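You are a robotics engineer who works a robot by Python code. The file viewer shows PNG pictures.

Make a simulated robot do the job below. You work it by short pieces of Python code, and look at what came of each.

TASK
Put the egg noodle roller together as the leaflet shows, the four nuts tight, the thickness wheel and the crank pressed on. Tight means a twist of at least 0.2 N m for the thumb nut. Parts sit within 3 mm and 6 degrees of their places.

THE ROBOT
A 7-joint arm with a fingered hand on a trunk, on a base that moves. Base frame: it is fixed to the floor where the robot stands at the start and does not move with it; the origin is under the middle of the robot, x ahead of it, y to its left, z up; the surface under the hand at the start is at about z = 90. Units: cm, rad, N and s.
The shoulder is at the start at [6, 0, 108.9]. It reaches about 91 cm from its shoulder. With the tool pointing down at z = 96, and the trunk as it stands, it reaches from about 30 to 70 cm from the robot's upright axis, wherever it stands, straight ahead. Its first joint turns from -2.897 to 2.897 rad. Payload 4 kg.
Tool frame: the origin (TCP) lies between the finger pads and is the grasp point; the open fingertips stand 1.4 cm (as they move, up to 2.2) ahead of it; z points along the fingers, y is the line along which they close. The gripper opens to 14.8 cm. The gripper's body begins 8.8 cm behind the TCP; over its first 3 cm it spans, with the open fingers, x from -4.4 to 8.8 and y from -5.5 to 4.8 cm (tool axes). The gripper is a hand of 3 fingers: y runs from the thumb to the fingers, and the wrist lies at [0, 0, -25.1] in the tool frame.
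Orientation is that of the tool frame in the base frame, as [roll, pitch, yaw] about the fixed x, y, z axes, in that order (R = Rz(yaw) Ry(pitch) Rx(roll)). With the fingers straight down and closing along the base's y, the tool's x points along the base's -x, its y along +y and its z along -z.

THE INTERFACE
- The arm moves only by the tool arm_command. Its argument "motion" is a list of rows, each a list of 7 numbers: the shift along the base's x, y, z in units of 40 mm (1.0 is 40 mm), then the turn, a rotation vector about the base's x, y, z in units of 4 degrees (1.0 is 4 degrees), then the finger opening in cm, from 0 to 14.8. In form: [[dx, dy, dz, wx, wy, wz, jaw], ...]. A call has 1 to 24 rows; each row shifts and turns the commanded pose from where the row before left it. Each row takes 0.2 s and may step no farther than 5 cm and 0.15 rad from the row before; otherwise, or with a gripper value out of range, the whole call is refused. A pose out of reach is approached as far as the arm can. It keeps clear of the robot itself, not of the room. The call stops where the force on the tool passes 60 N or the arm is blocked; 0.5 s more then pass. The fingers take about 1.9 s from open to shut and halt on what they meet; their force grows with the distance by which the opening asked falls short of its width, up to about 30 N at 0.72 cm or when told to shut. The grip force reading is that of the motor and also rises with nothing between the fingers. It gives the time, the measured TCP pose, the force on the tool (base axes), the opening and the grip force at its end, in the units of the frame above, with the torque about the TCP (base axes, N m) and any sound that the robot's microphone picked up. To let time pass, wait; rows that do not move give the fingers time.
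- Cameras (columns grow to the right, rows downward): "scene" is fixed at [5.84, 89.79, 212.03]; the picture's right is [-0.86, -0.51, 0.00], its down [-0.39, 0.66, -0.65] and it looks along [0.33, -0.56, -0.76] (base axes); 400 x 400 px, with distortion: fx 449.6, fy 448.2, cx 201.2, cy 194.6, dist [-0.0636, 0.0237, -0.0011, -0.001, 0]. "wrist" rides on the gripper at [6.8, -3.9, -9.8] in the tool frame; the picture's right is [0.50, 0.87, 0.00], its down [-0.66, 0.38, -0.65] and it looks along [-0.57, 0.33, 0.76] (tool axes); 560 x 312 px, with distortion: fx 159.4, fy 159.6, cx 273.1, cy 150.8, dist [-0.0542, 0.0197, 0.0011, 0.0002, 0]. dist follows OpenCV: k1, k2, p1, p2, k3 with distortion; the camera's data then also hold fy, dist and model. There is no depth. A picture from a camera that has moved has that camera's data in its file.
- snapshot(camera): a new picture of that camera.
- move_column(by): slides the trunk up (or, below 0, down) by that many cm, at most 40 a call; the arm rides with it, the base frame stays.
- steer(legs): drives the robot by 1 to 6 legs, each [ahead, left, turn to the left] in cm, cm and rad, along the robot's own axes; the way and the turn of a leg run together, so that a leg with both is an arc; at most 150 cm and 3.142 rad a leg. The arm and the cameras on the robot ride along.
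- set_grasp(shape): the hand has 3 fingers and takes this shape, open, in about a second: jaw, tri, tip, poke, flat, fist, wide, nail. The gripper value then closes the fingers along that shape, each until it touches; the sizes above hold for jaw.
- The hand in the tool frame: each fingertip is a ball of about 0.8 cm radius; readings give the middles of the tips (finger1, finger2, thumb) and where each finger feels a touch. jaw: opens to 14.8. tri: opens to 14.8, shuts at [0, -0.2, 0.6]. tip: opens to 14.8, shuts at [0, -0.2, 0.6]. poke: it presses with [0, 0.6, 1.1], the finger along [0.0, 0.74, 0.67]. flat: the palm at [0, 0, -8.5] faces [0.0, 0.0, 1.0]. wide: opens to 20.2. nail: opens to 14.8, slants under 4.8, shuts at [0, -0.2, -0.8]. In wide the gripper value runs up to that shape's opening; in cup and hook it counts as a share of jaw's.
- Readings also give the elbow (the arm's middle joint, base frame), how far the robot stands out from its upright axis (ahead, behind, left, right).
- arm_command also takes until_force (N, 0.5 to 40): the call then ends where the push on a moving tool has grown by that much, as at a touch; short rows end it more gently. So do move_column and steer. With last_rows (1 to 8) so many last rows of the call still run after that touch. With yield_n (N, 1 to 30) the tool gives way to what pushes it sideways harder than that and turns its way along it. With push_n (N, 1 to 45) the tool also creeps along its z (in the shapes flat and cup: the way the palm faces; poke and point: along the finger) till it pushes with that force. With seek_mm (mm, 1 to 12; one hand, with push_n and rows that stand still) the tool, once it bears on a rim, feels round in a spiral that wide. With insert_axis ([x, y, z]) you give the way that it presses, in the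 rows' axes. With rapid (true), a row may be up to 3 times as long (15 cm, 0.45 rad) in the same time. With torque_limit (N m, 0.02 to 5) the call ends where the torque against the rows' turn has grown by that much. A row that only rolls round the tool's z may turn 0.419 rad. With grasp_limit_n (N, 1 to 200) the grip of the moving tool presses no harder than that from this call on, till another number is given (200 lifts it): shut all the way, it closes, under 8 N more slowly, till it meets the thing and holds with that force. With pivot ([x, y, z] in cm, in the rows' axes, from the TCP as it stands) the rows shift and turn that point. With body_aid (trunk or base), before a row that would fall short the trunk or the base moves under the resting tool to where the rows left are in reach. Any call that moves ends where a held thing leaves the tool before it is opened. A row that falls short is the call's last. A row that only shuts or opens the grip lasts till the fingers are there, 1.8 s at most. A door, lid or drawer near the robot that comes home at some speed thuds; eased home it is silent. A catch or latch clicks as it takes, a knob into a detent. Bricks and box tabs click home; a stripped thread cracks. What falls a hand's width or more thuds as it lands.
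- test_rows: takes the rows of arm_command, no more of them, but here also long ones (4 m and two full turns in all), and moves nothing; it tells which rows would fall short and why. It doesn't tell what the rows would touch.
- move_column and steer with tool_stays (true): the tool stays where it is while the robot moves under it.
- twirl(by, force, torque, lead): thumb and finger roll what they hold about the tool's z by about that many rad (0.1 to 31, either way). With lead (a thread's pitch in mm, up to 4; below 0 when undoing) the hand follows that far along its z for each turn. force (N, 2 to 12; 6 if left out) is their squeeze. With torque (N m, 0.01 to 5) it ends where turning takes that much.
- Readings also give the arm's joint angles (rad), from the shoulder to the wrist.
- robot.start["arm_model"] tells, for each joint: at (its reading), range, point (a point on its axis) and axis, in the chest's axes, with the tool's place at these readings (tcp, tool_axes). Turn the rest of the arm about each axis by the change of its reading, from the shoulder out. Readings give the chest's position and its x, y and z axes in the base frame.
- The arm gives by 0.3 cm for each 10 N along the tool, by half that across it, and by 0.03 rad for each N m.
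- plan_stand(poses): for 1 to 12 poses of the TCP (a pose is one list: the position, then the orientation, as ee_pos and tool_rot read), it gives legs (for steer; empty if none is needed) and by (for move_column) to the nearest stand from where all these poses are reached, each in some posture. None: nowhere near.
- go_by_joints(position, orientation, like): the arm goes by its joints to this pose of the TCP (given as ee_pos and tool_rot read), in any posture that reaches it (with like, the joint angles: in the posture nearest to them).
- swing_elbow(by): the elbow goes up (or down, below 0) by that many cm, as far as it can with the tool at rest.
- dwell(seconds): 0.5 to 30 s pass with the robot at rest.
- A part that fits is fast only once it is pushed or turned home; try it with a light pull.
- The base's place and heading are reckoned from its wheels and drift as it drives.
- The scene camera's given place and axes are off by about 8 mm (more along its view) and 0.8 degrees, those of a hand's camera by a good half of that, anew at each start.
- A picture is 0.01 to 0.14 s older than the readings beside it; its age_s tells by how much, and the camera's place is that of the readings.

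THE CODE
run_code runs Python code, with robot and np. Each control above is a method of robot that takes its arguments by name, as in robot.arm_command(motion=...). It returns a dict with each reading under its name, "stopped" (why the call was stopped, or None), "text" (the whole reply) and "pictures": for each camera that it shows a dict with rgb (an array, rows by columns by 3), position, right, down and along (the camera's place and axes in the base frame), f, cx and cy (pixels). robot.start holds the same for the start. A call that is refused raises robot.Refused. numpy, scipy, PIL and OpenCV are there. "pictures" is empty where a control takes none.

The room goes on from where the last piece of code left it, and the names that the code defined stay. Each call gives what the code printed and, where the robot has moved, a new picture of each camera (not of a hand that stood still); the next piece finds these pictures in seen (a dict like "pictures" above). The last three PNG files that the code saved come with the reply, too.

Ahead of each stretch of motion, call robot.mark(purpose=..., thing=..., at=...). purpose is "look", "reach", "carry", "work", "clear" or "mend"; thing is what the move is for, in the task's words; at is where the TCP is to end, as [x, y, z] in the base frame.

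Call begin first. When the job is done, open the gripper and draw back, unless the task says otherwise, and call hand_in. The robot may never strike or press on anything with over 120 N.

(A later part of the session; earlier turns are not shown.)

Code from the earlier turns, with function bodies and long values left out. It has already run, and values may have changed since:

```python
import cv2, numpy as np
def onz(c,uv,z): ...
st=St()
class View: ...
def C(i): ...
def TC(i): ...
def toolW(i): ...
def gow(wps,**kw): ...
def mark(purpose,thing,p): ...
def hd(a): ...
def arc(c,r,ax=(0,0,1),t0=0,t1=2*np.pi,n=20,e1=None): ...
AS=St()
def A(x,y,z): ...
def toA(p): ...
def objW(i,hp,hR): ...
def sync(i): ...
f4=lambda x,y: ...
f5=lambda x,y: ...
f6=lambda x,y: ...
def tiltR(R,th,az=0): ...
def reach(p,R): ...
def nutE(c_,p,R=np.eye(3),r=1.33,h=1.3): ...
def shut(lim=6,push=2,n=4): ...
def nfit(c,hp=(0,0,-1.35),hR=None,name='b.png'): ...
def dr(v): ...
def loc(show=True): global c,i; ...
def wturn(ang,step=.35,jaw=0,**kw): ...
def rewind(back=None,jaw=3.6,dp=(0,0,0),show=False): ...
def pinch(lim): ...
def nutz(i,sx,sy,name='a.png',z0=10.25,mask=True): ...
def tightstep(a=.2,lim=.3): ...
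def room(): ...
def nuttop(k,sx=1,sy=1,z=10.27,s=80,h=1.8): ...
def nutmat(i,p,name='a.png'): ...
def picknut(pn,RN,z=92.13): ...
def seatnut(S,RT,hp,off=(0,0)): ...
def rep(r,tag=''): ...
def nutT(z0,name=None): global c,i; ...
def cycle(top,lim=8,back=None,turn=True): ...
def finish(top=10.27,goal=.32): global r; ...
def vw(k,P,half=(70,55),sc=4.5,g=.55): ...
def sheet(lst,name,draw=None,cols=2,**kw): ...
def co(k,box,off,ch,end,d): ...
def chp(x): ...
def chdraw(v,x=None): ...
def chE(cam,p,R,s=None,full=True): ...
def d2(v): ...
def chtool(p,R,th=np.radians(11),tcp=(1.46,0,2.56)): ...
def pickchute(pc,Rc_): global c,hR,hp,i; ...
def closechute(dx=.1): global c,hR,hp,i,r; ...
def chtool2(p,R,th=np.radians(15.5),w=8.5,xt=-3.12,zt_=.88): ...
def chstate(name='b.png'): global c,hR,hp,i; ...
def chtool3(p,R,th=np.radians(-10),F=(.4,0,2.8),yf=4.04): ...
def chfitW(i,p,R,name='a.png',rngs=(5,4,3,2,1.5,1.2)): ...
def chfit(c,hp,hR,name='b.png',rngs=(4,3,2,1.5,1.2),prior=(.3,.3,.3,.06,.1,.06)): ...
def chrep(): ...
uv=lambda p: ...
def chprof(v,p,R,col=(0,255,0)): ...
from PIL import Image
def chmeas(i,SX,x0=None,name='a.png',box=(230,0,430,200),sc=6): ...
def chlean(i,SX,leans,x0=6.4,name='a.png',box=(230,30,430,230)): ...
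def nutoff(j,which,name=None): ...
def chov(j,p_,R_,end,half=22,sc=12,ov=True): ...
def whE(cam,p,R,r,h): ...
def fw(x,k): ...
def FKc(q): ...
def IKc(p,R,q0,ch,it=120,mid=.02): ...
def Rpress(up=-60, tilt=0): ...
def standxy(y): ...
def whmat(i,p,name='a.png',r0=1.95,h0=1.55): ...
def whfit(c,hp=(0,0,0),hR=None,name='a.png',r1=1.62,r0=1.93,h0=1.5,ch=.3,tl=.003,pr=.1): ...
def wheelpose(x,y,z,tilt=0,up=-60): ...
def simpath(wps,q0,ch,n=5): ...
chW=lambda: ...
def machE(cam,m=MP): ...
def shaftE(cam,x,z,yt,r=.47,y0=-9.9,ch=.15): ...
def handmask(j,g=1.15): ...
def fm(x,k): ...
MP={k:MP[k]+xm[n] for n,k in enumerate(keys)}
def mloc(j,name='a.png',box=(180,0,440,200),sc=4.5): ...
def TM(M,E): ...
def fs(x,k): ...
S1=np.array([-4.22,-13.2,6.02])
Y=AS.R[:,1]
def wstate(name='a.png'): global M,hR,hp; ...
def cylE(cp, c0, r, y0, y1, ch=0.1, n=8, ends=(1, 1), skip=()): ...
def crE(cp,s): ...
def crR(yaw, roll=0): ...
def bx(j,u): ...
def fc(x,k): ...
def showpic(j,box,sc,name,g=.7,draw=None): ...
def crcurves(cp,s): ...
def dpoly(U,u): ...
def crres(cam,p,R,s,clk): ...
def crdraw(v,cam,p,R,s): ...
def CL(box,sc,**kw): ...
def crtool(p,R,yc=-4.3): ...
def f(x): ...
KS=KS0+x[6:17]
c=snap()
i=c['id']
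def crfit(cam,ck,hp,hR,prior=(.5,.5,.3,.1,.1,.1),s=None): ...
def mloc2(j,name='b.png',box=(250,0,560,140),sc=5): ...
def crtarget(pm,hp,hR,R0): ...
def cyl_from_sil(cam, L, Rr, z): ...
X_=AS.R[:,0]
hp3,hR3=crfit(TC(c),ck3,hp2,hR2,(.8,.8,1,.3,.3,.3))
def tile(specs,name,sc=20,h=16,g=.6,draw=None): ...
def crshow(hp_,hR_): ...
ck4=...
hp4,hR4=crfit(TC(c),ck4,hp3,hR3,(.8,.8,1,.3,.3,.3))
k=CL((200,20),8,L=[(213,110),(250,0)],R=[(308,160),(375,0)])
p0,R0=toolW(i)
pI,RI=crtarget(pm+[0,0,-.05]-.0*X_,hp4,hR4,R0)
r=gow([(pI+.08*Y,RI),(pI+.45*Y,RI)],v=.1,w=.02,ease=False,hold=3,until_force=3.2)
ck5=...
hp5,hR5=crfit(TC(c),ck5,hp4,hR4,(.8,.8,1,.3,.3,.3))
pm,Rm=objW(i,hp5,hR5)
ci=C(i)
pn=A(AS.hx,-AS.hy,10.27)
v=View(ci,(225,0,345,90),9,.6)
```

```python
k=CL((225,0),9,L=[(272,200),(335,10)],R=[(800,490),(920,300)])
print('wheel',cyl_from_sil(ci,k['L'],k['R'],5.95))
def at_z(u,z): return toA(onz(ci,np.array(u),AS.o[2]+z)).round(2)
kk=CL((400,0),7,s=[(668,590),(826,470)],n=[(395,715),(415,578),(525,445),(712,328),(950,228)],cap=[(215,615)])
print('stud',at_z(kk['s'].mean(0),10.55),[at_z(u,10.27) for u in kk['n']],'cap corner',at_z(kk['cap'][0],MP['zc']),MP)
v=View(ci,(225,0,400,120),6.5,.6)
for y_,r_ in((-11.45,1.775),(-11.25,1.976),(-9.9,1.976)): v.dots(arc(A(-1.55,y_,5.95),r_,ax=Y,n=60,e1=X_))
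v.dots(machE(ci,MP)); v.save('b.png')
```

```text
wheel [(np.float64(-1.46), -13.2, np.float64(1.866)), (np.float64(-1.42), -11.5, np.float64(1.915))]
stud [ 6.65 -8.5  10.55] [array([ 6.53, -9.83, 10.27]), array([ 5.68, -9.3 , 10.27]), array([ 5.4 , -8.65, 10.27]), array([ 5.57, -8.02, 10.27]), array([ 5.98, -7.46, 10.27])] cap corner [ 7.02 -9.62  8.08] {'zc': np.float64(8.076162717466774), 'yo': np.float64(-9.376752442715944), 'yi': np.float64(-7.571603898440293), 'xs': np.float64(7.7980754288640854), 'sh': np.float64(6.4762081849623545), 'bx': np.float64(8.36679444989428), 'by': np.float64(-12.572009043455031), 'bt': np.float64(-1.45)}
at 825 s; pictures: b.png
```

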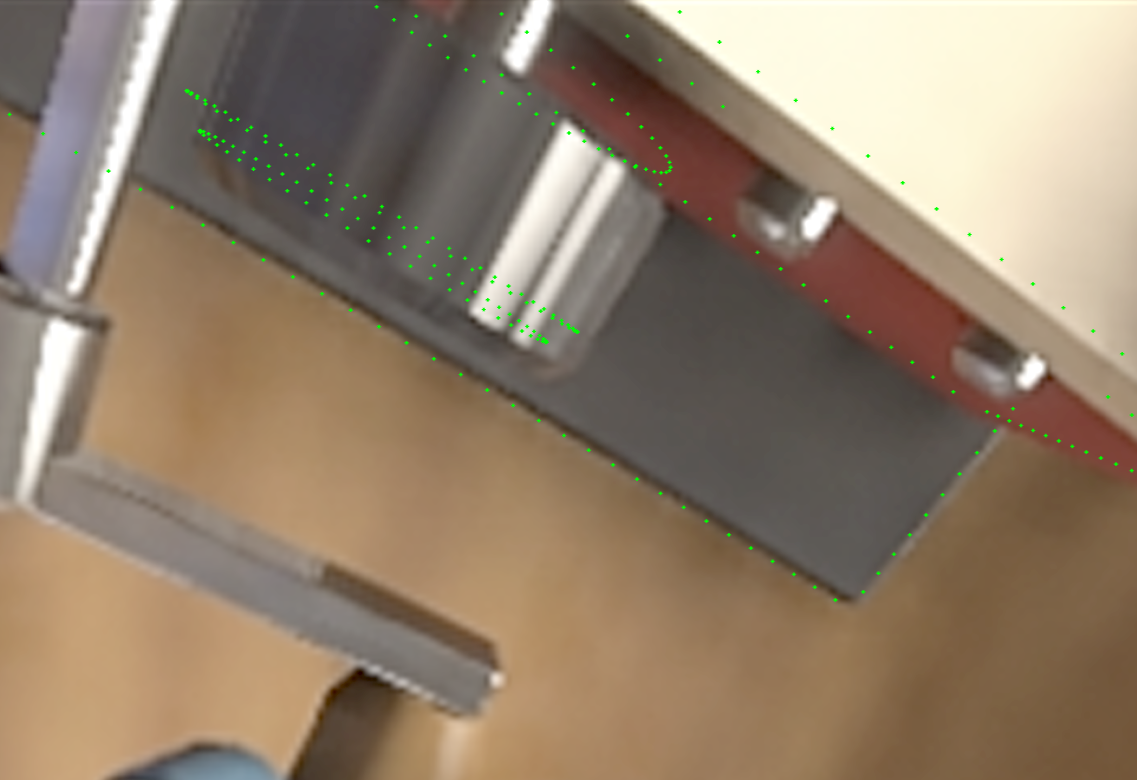

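```python
ims=[]
for j in(240,241,243,244):
    cj=C(j); v=View(cj,(215,0,455,130),3.3,.6)
    for y_,r_ in((-11.45,1.775),(-9.9,1.976)): v.dots(arc(A(-1.55,y_,5.95),r_,ax=Y,n=60,e1=X_))
    v.dots(machE(cj,MP)); v.dots(shaftE(cj,S1[0],5.95,S1[1],r=.4)); ims.append(v.im); print(j,toA(cj['position']).round(2))
Image.fromarray(np.vstack([np.hstack(ims[:2]),np.hstack(ims[2:])])).save('a.png')
print(AS.o,AS.a,AS.hx,AS.hy,Y)
```

```text
240 [ -2.36 -11.92  17.17]
241 [ -2.53 -10.98  17.14]
243 [ -2.41 -11.28  17.36]
244 [ -2.26 -11.11  17.35]
[50.42013794  5.65347876 91.71761899] -0.49374006283267396 6.626720124943646 8.520569470894202 [0.47390462 0.88057618 0.        ]
at 825 s; pictures: a.png
```

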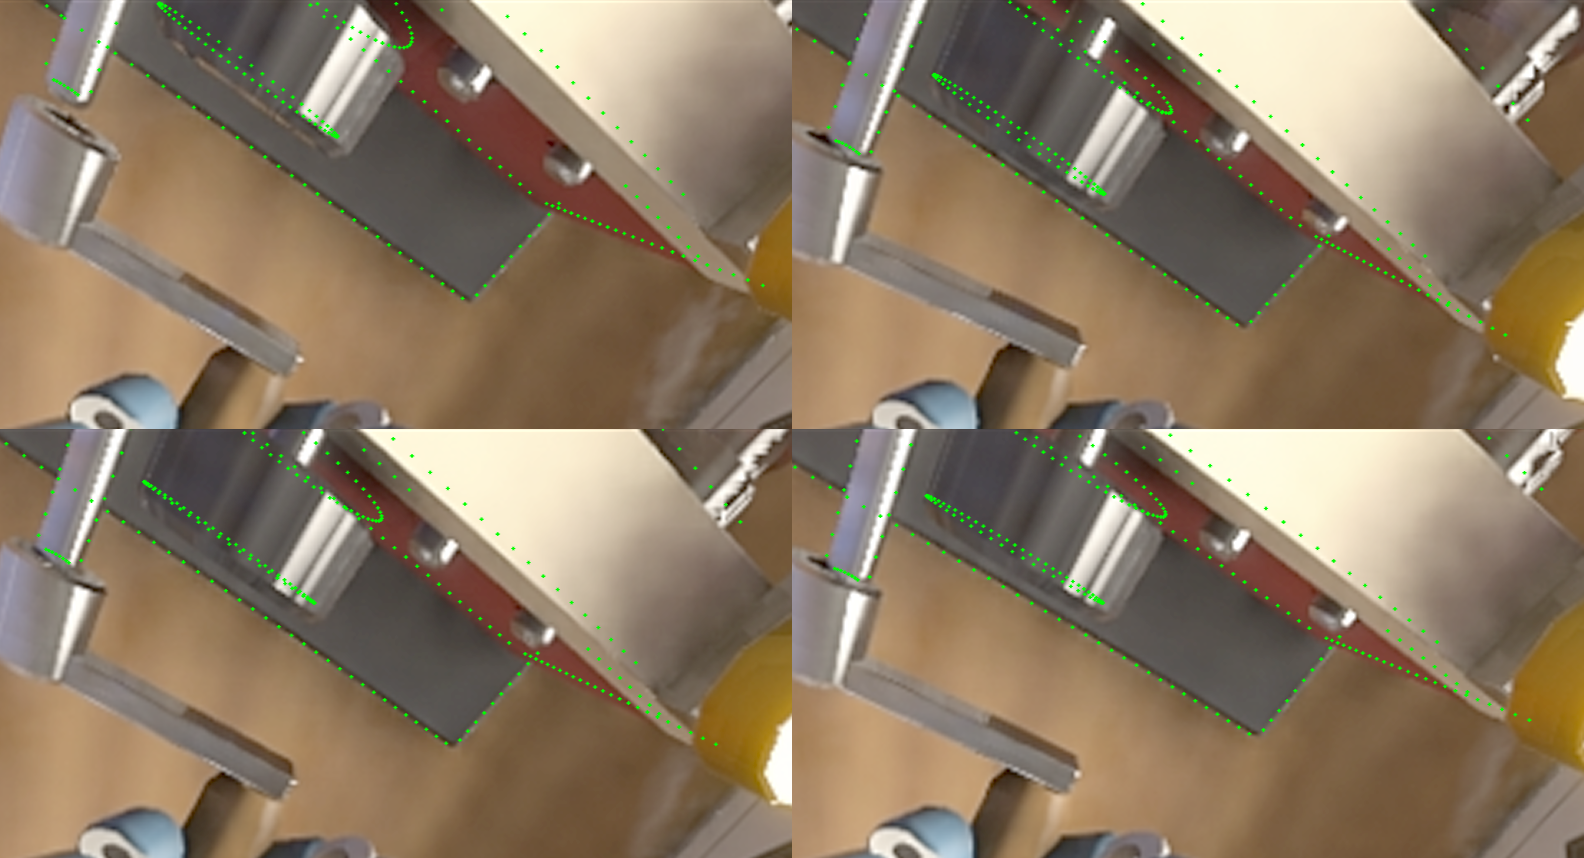

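```python
sync(i); p0,R0=toolW(i)
mark('mend','crank',p0+.2*X_+[0,0,.3])
r=gow([(p0-.12*Y+.2*X_+[0,0,.33],R0)],v=.08,ease=False,hold=3); print(r['fingertips'])
crshow(hp5,hR5)
```

```text
t 826.6 pos [43.8, -10.5, 99.11] rot [-3.128, -0.023, 1.009] F [-0.5, -0.2, -0.7] T [-0.02, -0.05, 0.1] w 2.08 g 9.1 stop None
   | mean force: [-0.75, -1.3, -0.85]
   | touch: [[0.91, 0.27, 0.71], [-0.89, 0.37, 0.56], [-0.01, -1.66, 0.65]]
   | joints allow a turn about the tool's z of: [2.967, -3.316]
[[0.88, 0.75, 0.35], [-0.96, 0.9, 0.17], [0.08, -1.9, 0.63]]
pic 245 wrist
leaf 245 22 [ 0.03 -0.04]
dp [-0.014  0.021  0.036  0.    -0.001  0.001] stand [-0.421 -0.24   0.004] tool [  1.7  -17.75   7.26]
F [-0.  -1.5 -0.8]
at 827 s; pictures: scene, wrist, a.png, c.png, b.png
```

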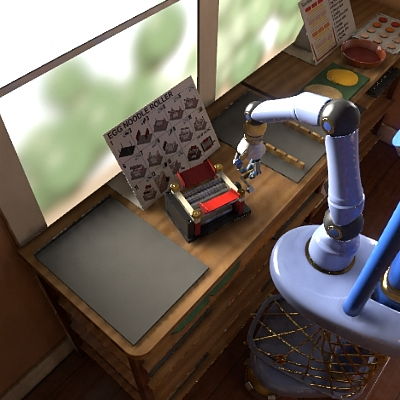

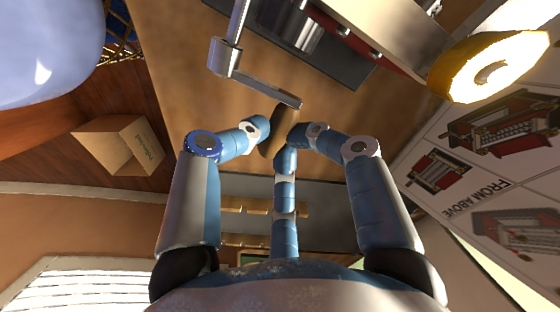

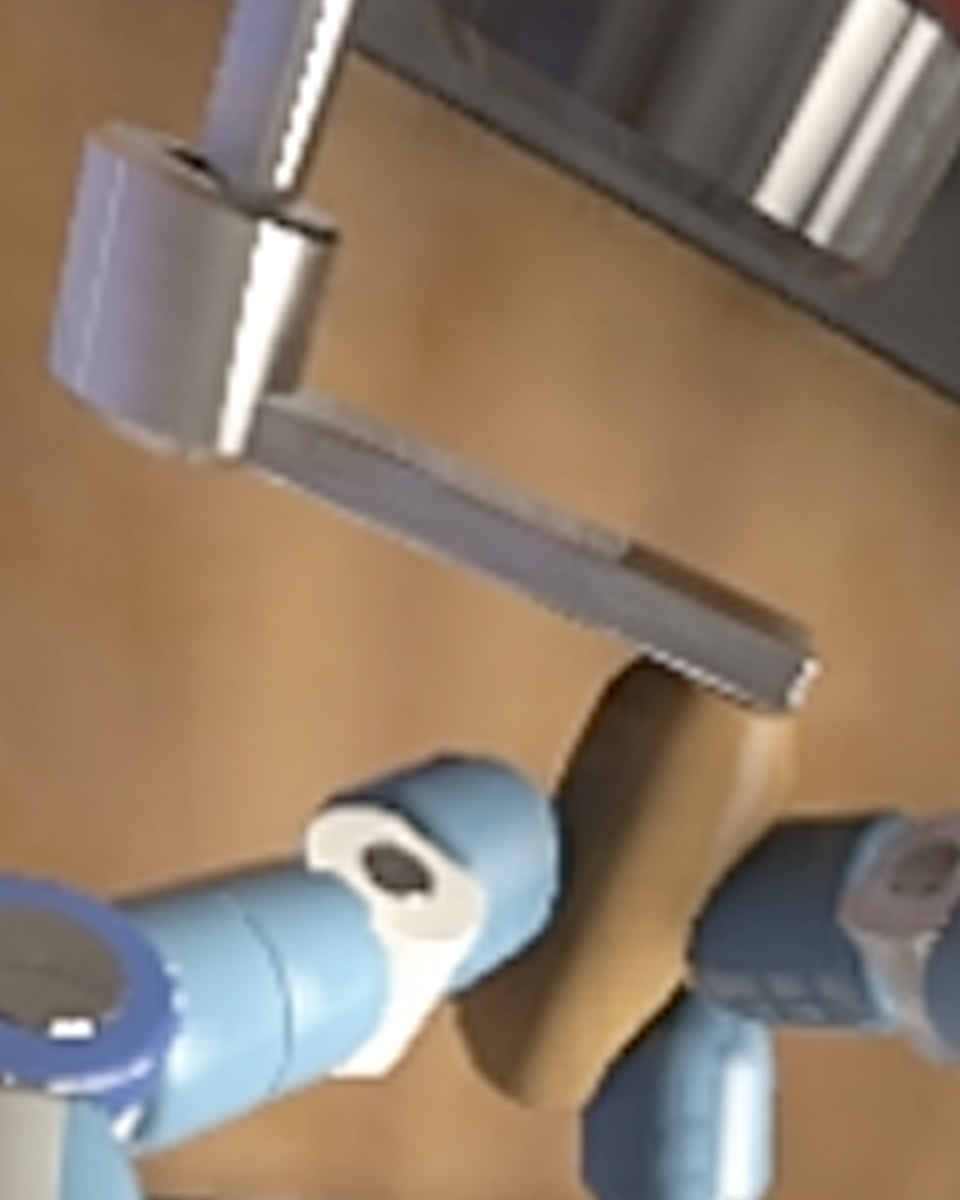

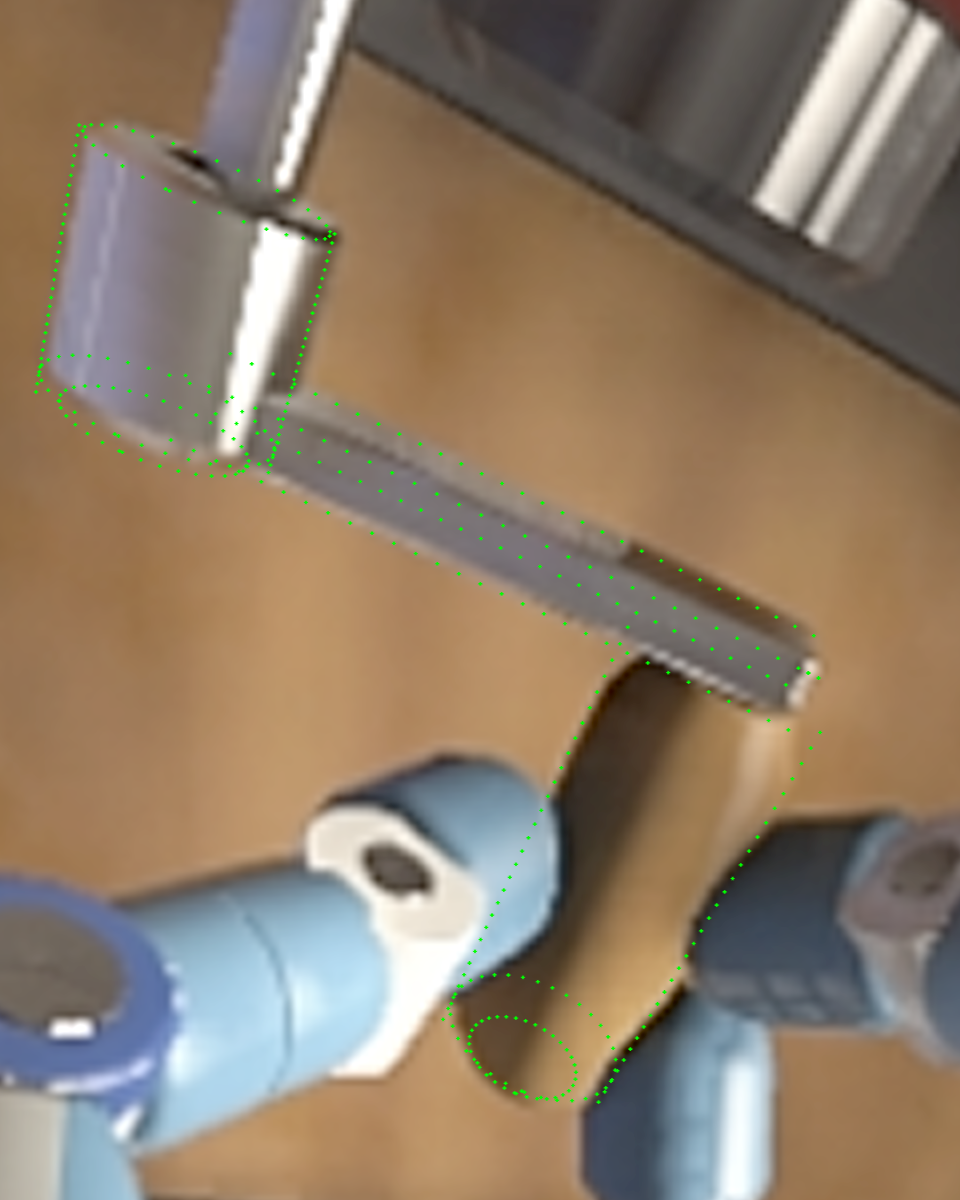

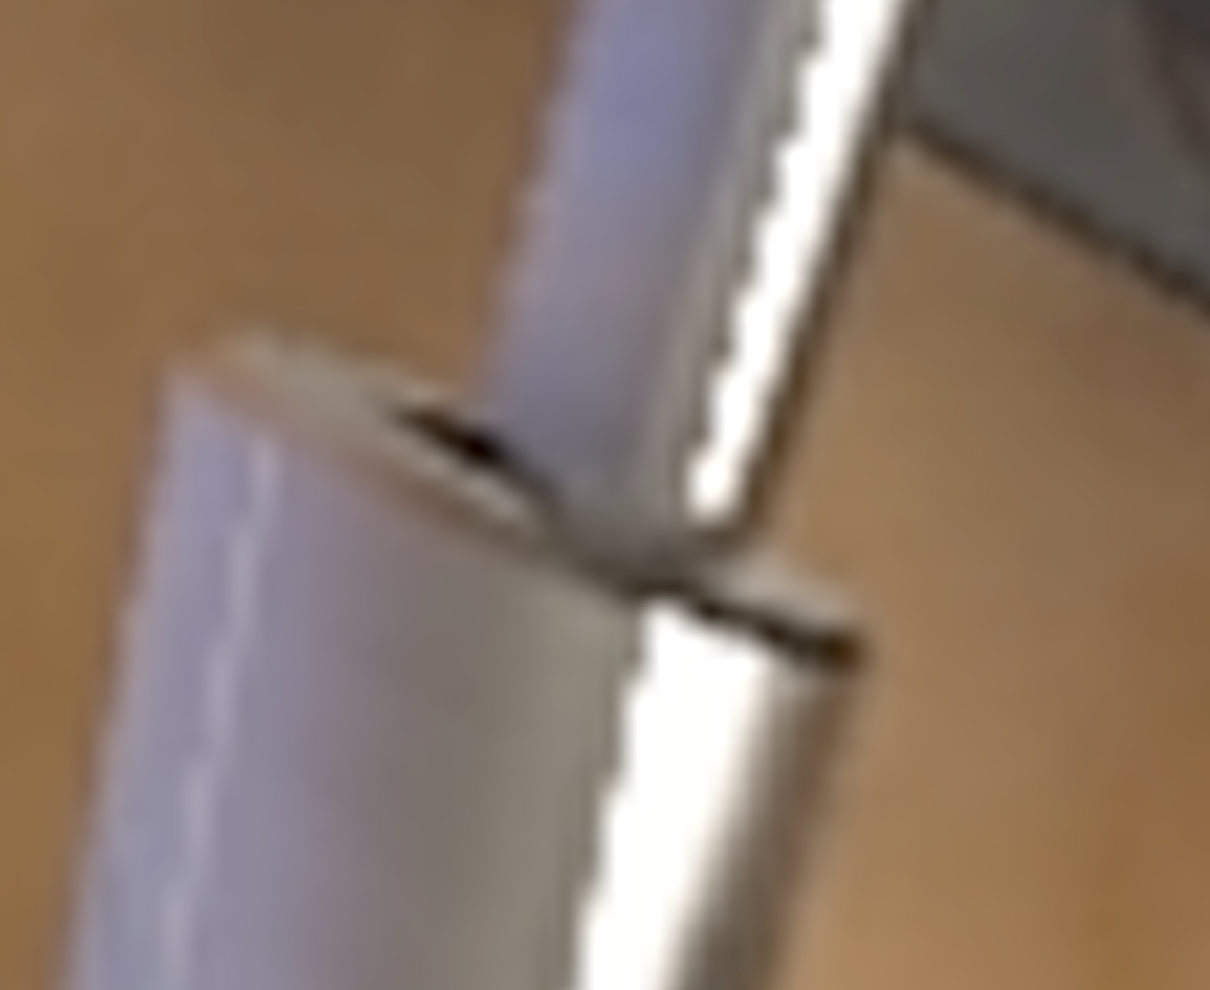

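```python
sync(i); p0,R0=toolW(i)
r=gow([(p0-.4*Y,R0),(p0-.45*Y+[0,0,.28],R0)],v=.12,ease=False,hold=1); print(r['fingertips'])
crshow(hp5,hR5)
```

```text
t 828.1 pos [43.79, -10.93, 99.34] rot [-3.129, -0.023, 1.005] F [-0.8, 1.0, -0.3] T [0.02, 0.0, -0.02] w 2.13 g 9.2 stop None
   | touch: [[0.78, 0.25, 0.69], [-0.99, 0.34, 0.56], [-0.05, -1.48, 0.64]]
   | joints allow a turn about the tool's z of: [2.967, -3.142]
[[0.82, 0.79, 0.37], [-0.95, 0.79, 0.26], [0.08, -1.9, 0.63]]
pic 246 wrist
leaf 246 22 [ 0.06 -0.01]
dp [ 0.009  0.018  0.035 -0.    -0.     0.   ] stand [-0.425 -0.254  0.004] tool [  1.75 -18.23   7.62]
F [-1.2  0.5 -0.3]
at 828 s; pictures: scene, wrist, a.png, c.png, b.png
```

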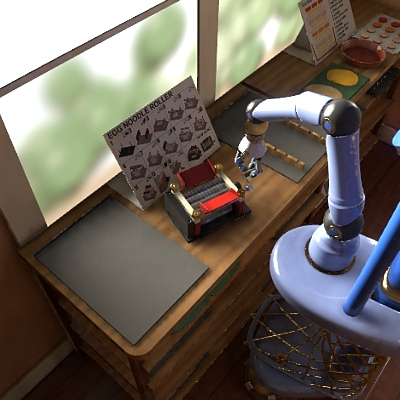

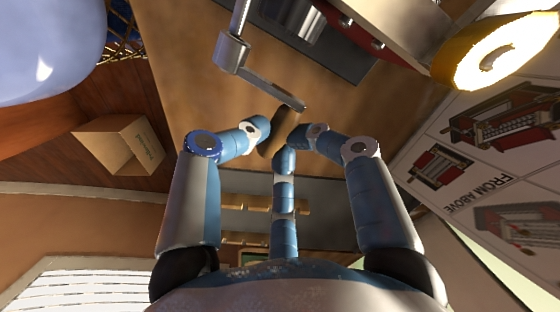

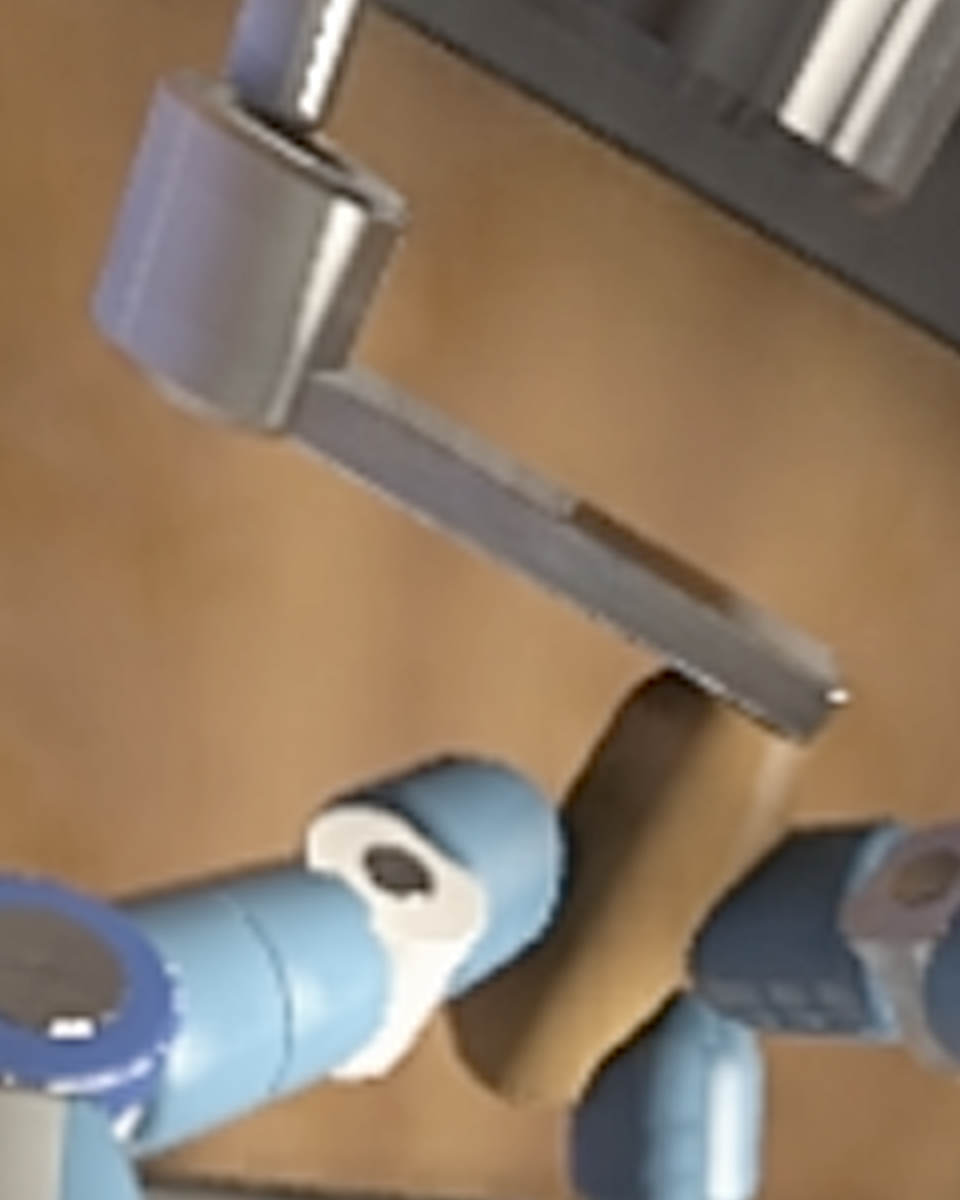

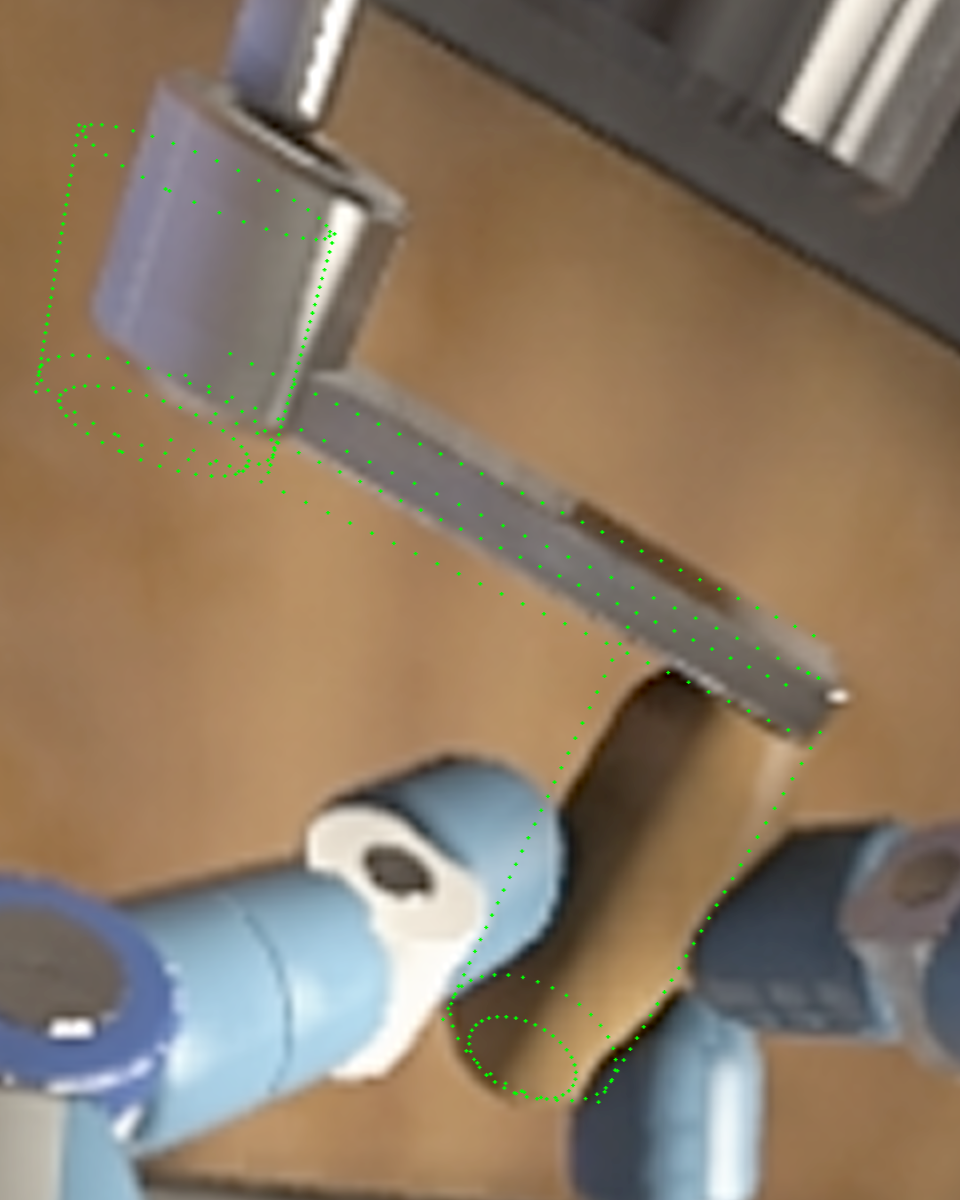

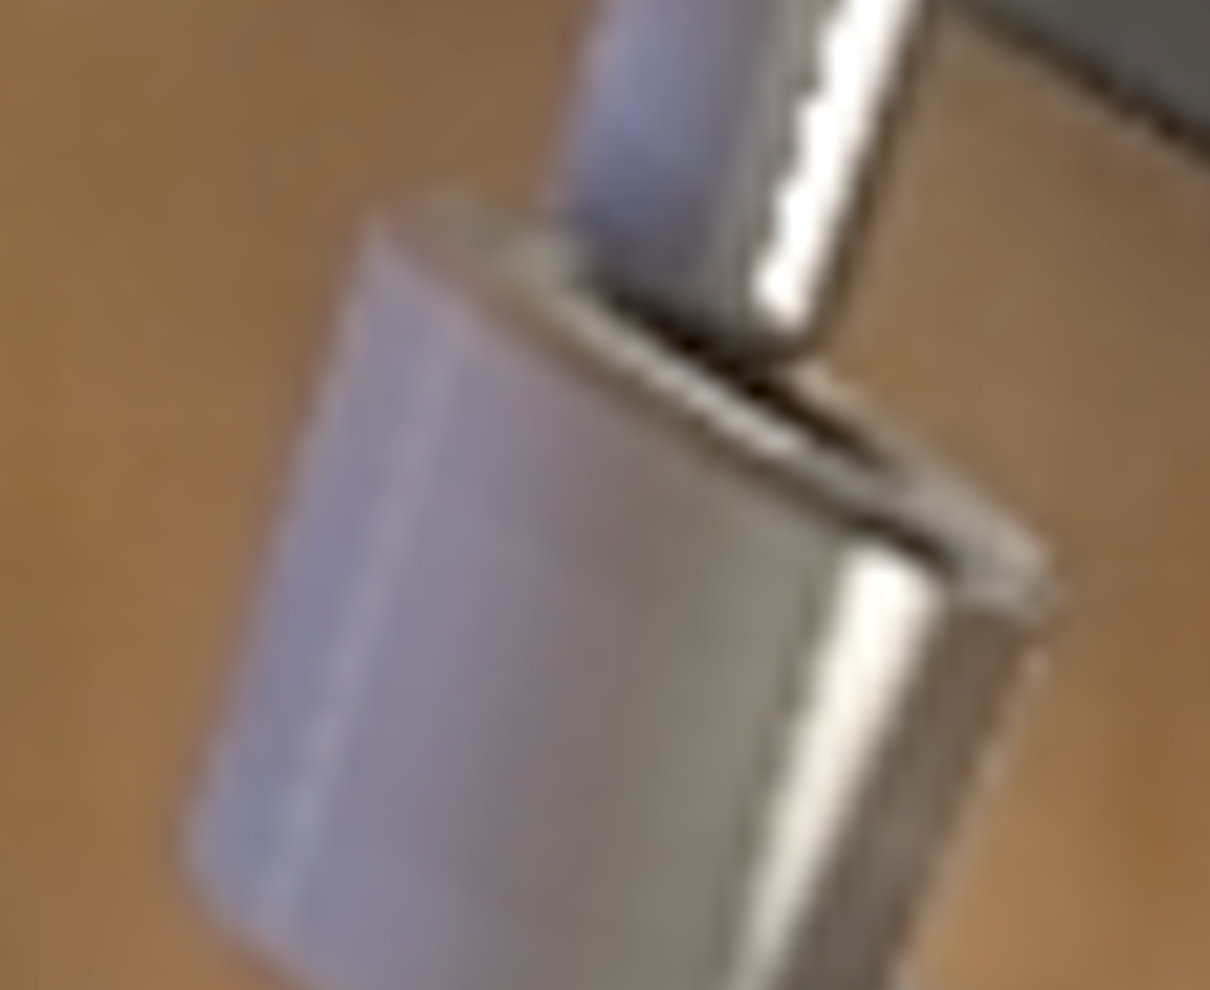

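```python
ck6=CL((200,20),8,hm=[(162,80),(187,68),(340,155),(392,192),(408,216),(378,213),(310,181),(232,132)],hs=[(152,105),(93,300),(400,242),(350,365)],hc=[(98,330),(162,390),(250,431)],ai=[(315,380),(565,520),(825,692)],ao=[(288,438),(545,587),(800,740)],abi=[(355,372),(580,500),(740,600)],ds=[(622,710),(565,808),(450,995),(798,795),(728,900),(660,1015)],dc=[(452,1035),(490,1088),(530,1106)],P1=[(840,696)])
hp6,hR6=crfit(TC(c),ck6,hp4,hR4,(.8,.8,1,.3,.3,.3)); pm,Rm=objW(i,hp6,hR6); print(hp6.round(2),'mouth',toA(pm).round(2),(AS.R.T@Rm[:,1]).round(3),'handle',(hp6+hR6@[0,-4.4,-KS[5]]).round(2),'reading',(st.p+st.R@hp6).round(2))
k=CL((200,20),8,L=[(227,65),(245,0)],R=[(322,110),(362,0)])
print(cyl_from_sil(C(i),k['L'],k['R'],toA(pm)[2]))
```

```text
fit [ 0.272  0.187 -0.105  0.038 -0.016  0.056] sd [0.019 0.014 0.067 0.019 0.01  0.005] med 0.26
[ 4.56 -5.98  1.4 ] mouth [ -3.93 -13.24   6.4 ] [ 0.052  0.998 -0.021] handle [ 0.27 -0.57  0.65] reading [41.19 -3.84 98.12]
[(np.float64(-4.16), -13.2, np.float64(0.349)), (np.float64(-4.1), -11.5, np.float64(0.382))]
at 828 s; pictures: none, as the robot has not moved
```

```python
sync(i); p0,R0=toolW(i)
mark('work','crank',p0+1.3*Y-[0,0,.4])
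r=gow([(p0+.17*Y-.1*X_+[0,0,-.15],R0),(p0+.2*Y-.08*X_+[0,0,-.45],R0)],v=.08,ease=False,hold=3); print(r['fingertips'])
crshow(hp6,hR6)
```

```text
t 830.5 pos [43.72, -10.77, 98.92] rot [-3.127, -0.025, 1.006] F [-0.3, -0.7, -0.6] T [0.04, 0.02, 0.09] w 2.1 g 9.0 stop None
   | mean force: [-0.65, -0.55, 0.13]
   | touch: [[1.01, 0.28, 0.74], [-1.0, 0.39, 0.49], [-0.02, -1.57, 0.51]]
   | joints allow a turn about the tool's z of: [3.84, -3.316]
[[1.0, 0.86, 0.35], [-0.99, 0.85, 0.33], [0.08, -1.9, 0.63]]
pic 247 wrist
leaf 247 22 [ 0.21 -0.08]
dp [-0.026 -0.071 -0.021  0.001  0.    -0.001] stand [-0.435 -0.242  0.004] tool [  1.74 -17.99   7.16]
F [-0.3 -0.8  0.1]
at 831 s; pictures: scene, wrist, a.png, c.png, b.png
```

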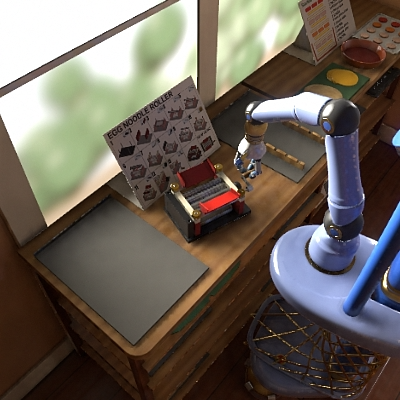

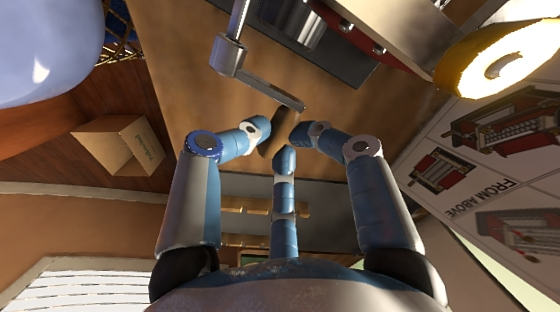

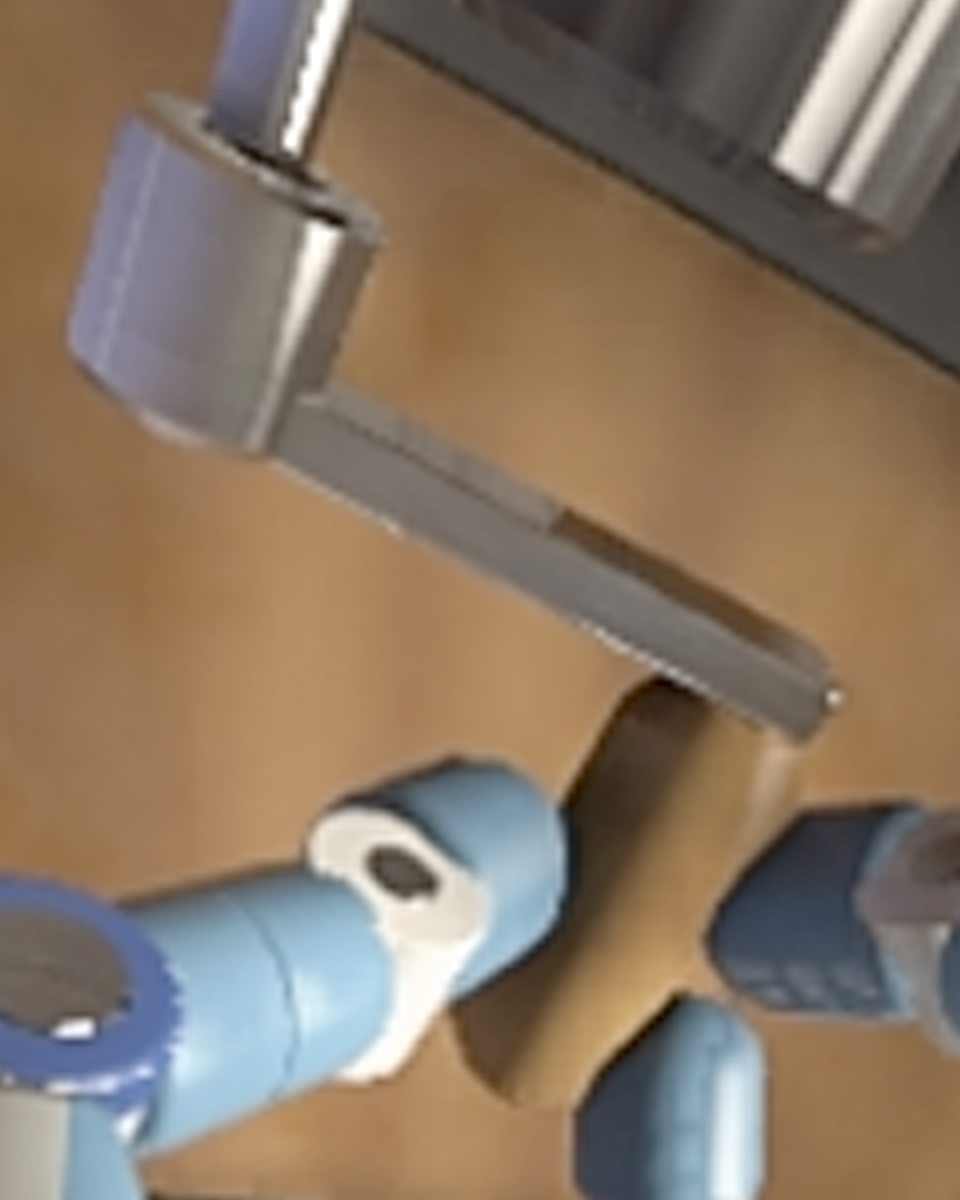

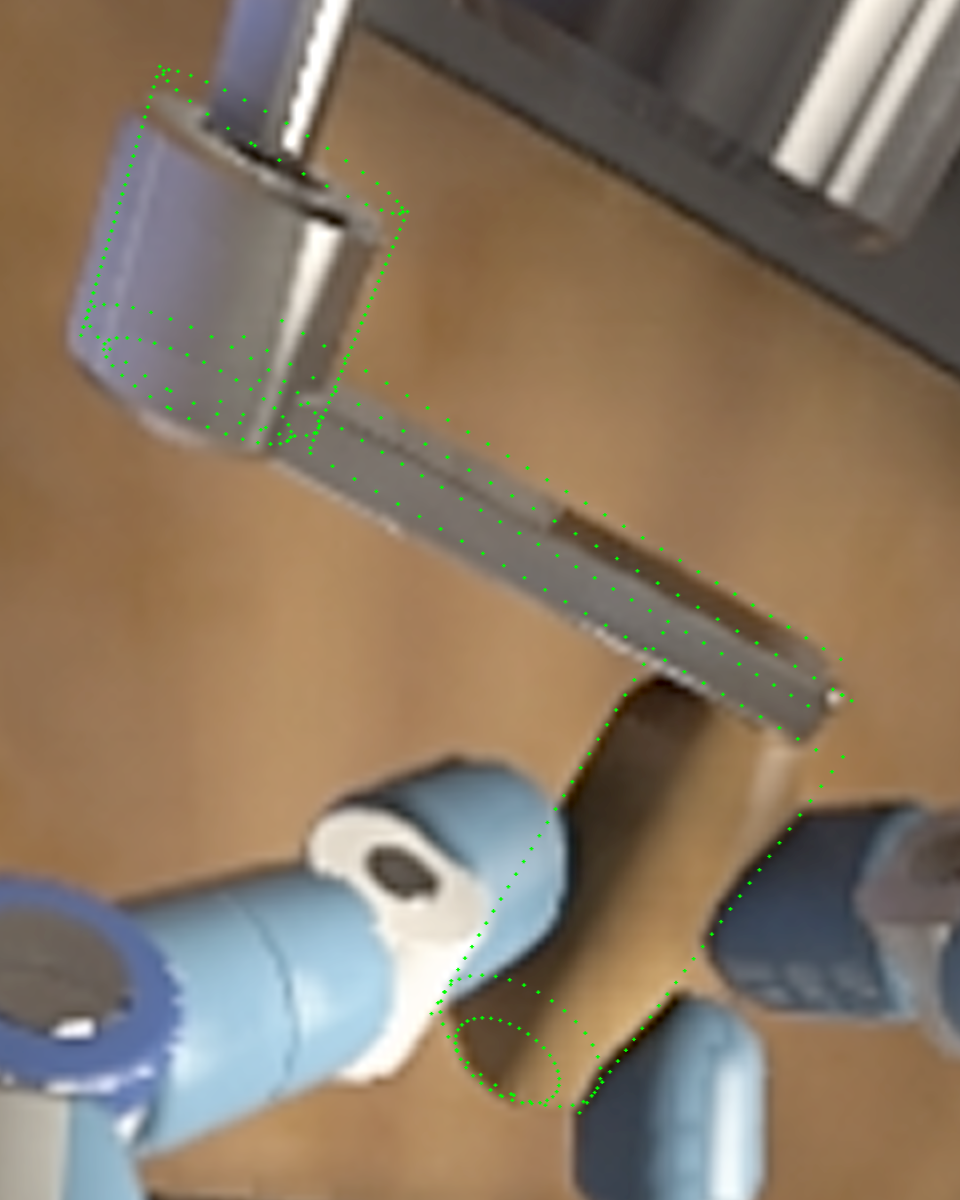

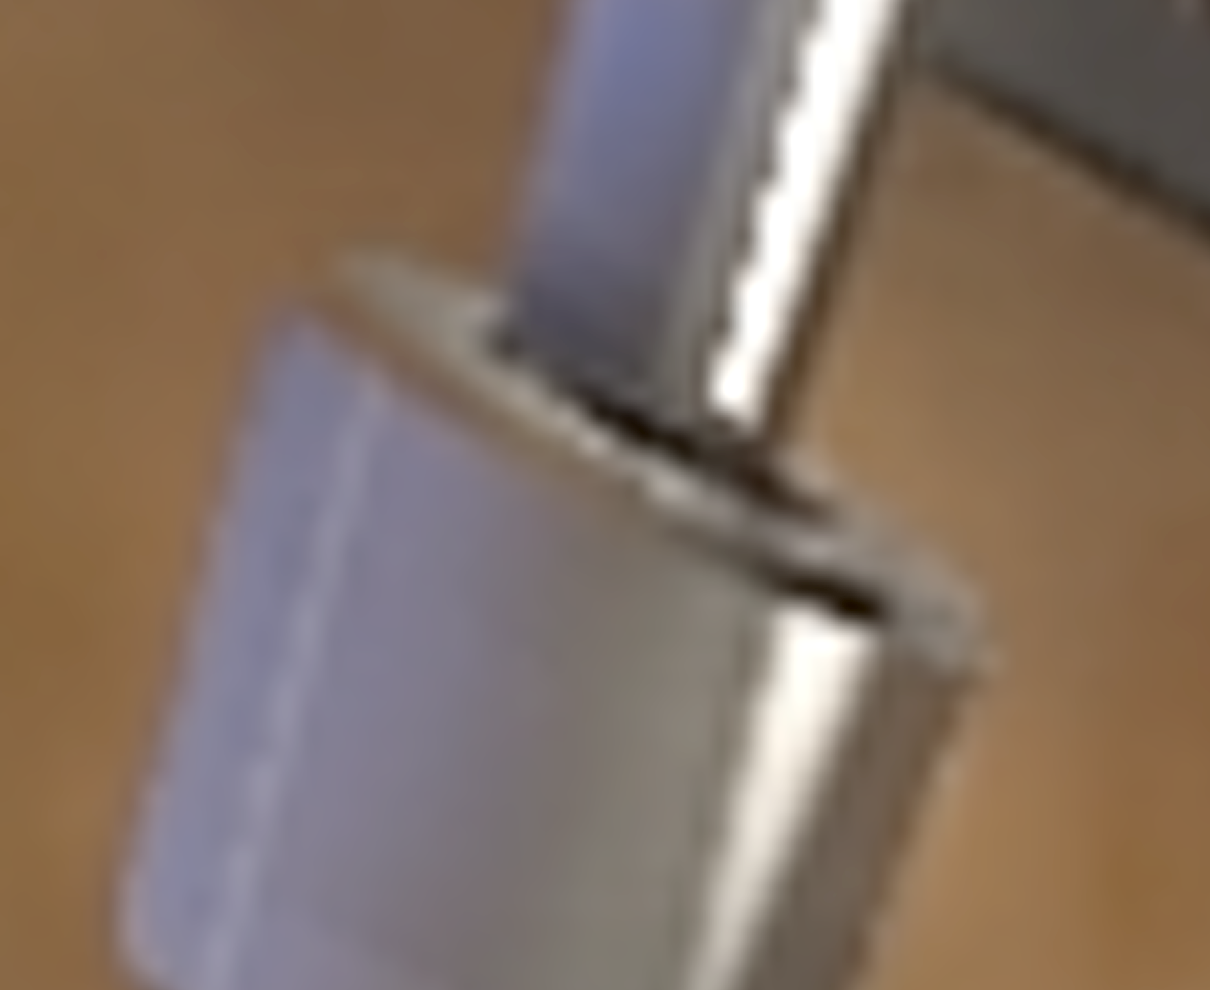

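```python
ck7=CL((200,20),8,hm=[(125,115),(152,93),(335,188),(368,215),(383,242),(345,232),(290,200),(185,145)],hs=[(113,145),(69,325),(372,268),(328,388)],hc=[(75,358),(145,418),(230,449)],ai=[(298,403),(555,530),(818,692)],ao=[(272,458),(540,597),(795,742)],abi=[(335,393),(565,509),(790,625)],ds=[(617,715),(566,808),(453,1000),(800,795),(722,900),(655,1015)],dc=[(457,1040),(492,1090),(530,1108)],P1=[(836,698)])
hp7,hR7=crfit(TC(c),ck7,hp6,hR6,(.8,.8,1,.3,.3,.3)); pm,Rm=objW(i,hp7,hR7); print(hp7.round(2),'mouth',toA(pm).round(2),(AS.R.T@Rm[:,1]).round(3))
sync(i); p0,R0=toolW(i)
r=gow([(p0+.04*Y+[0,0,-.35],R0)],v=.08,ease=False,hold=3); print(r['fingertips'])
crshow(hp7,hR7)
```

```text
fit [-0.184 -0.11  -0.212  0.054 -0.007 -0.021] sd [0.019 0.017 0.068 0.019 0.01  0.006] med 0.33
[ 4.38 -6.09  1.19] mouth [ -4.07 -13.19   6.17] [ 0.028  0.999 -0.025]
t 832.2 pos [43.79, -10.78, 98.67] rot [-3.125, -0.025, 1.006] F [-1.5, -0.3, 1.0] T [0.02, 0.04, 0.09] w 2.08 g 9.6 stop None
   | mean force: [-1.12, -0.51, 0.74]
   | touch: [[0.87, 0.44, 0.63], [-1.02, 0.47, 0.58], [0.02, -1.43, 0.68]]
   | joints allow a turn about the tool's z of: [3.84, -3.316]
[[1.0, 0.86, 0.35], [-0.99, 0.85, 0.33], [0.08, -1.9, 0.63]]
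pic 248 wrist
leaf 248 21 [0.25 0.03]
dp [ 0.061 -0.048 -0.034  0.001  0.001 -0.001] stand [-0.425 -0.231  0.004] tool [  1.69 -18.06   6.83]
F [-0.7 -1.   0.7]
at 832 s; pictures: scene, wrist, a.png, c.png, b.png
```

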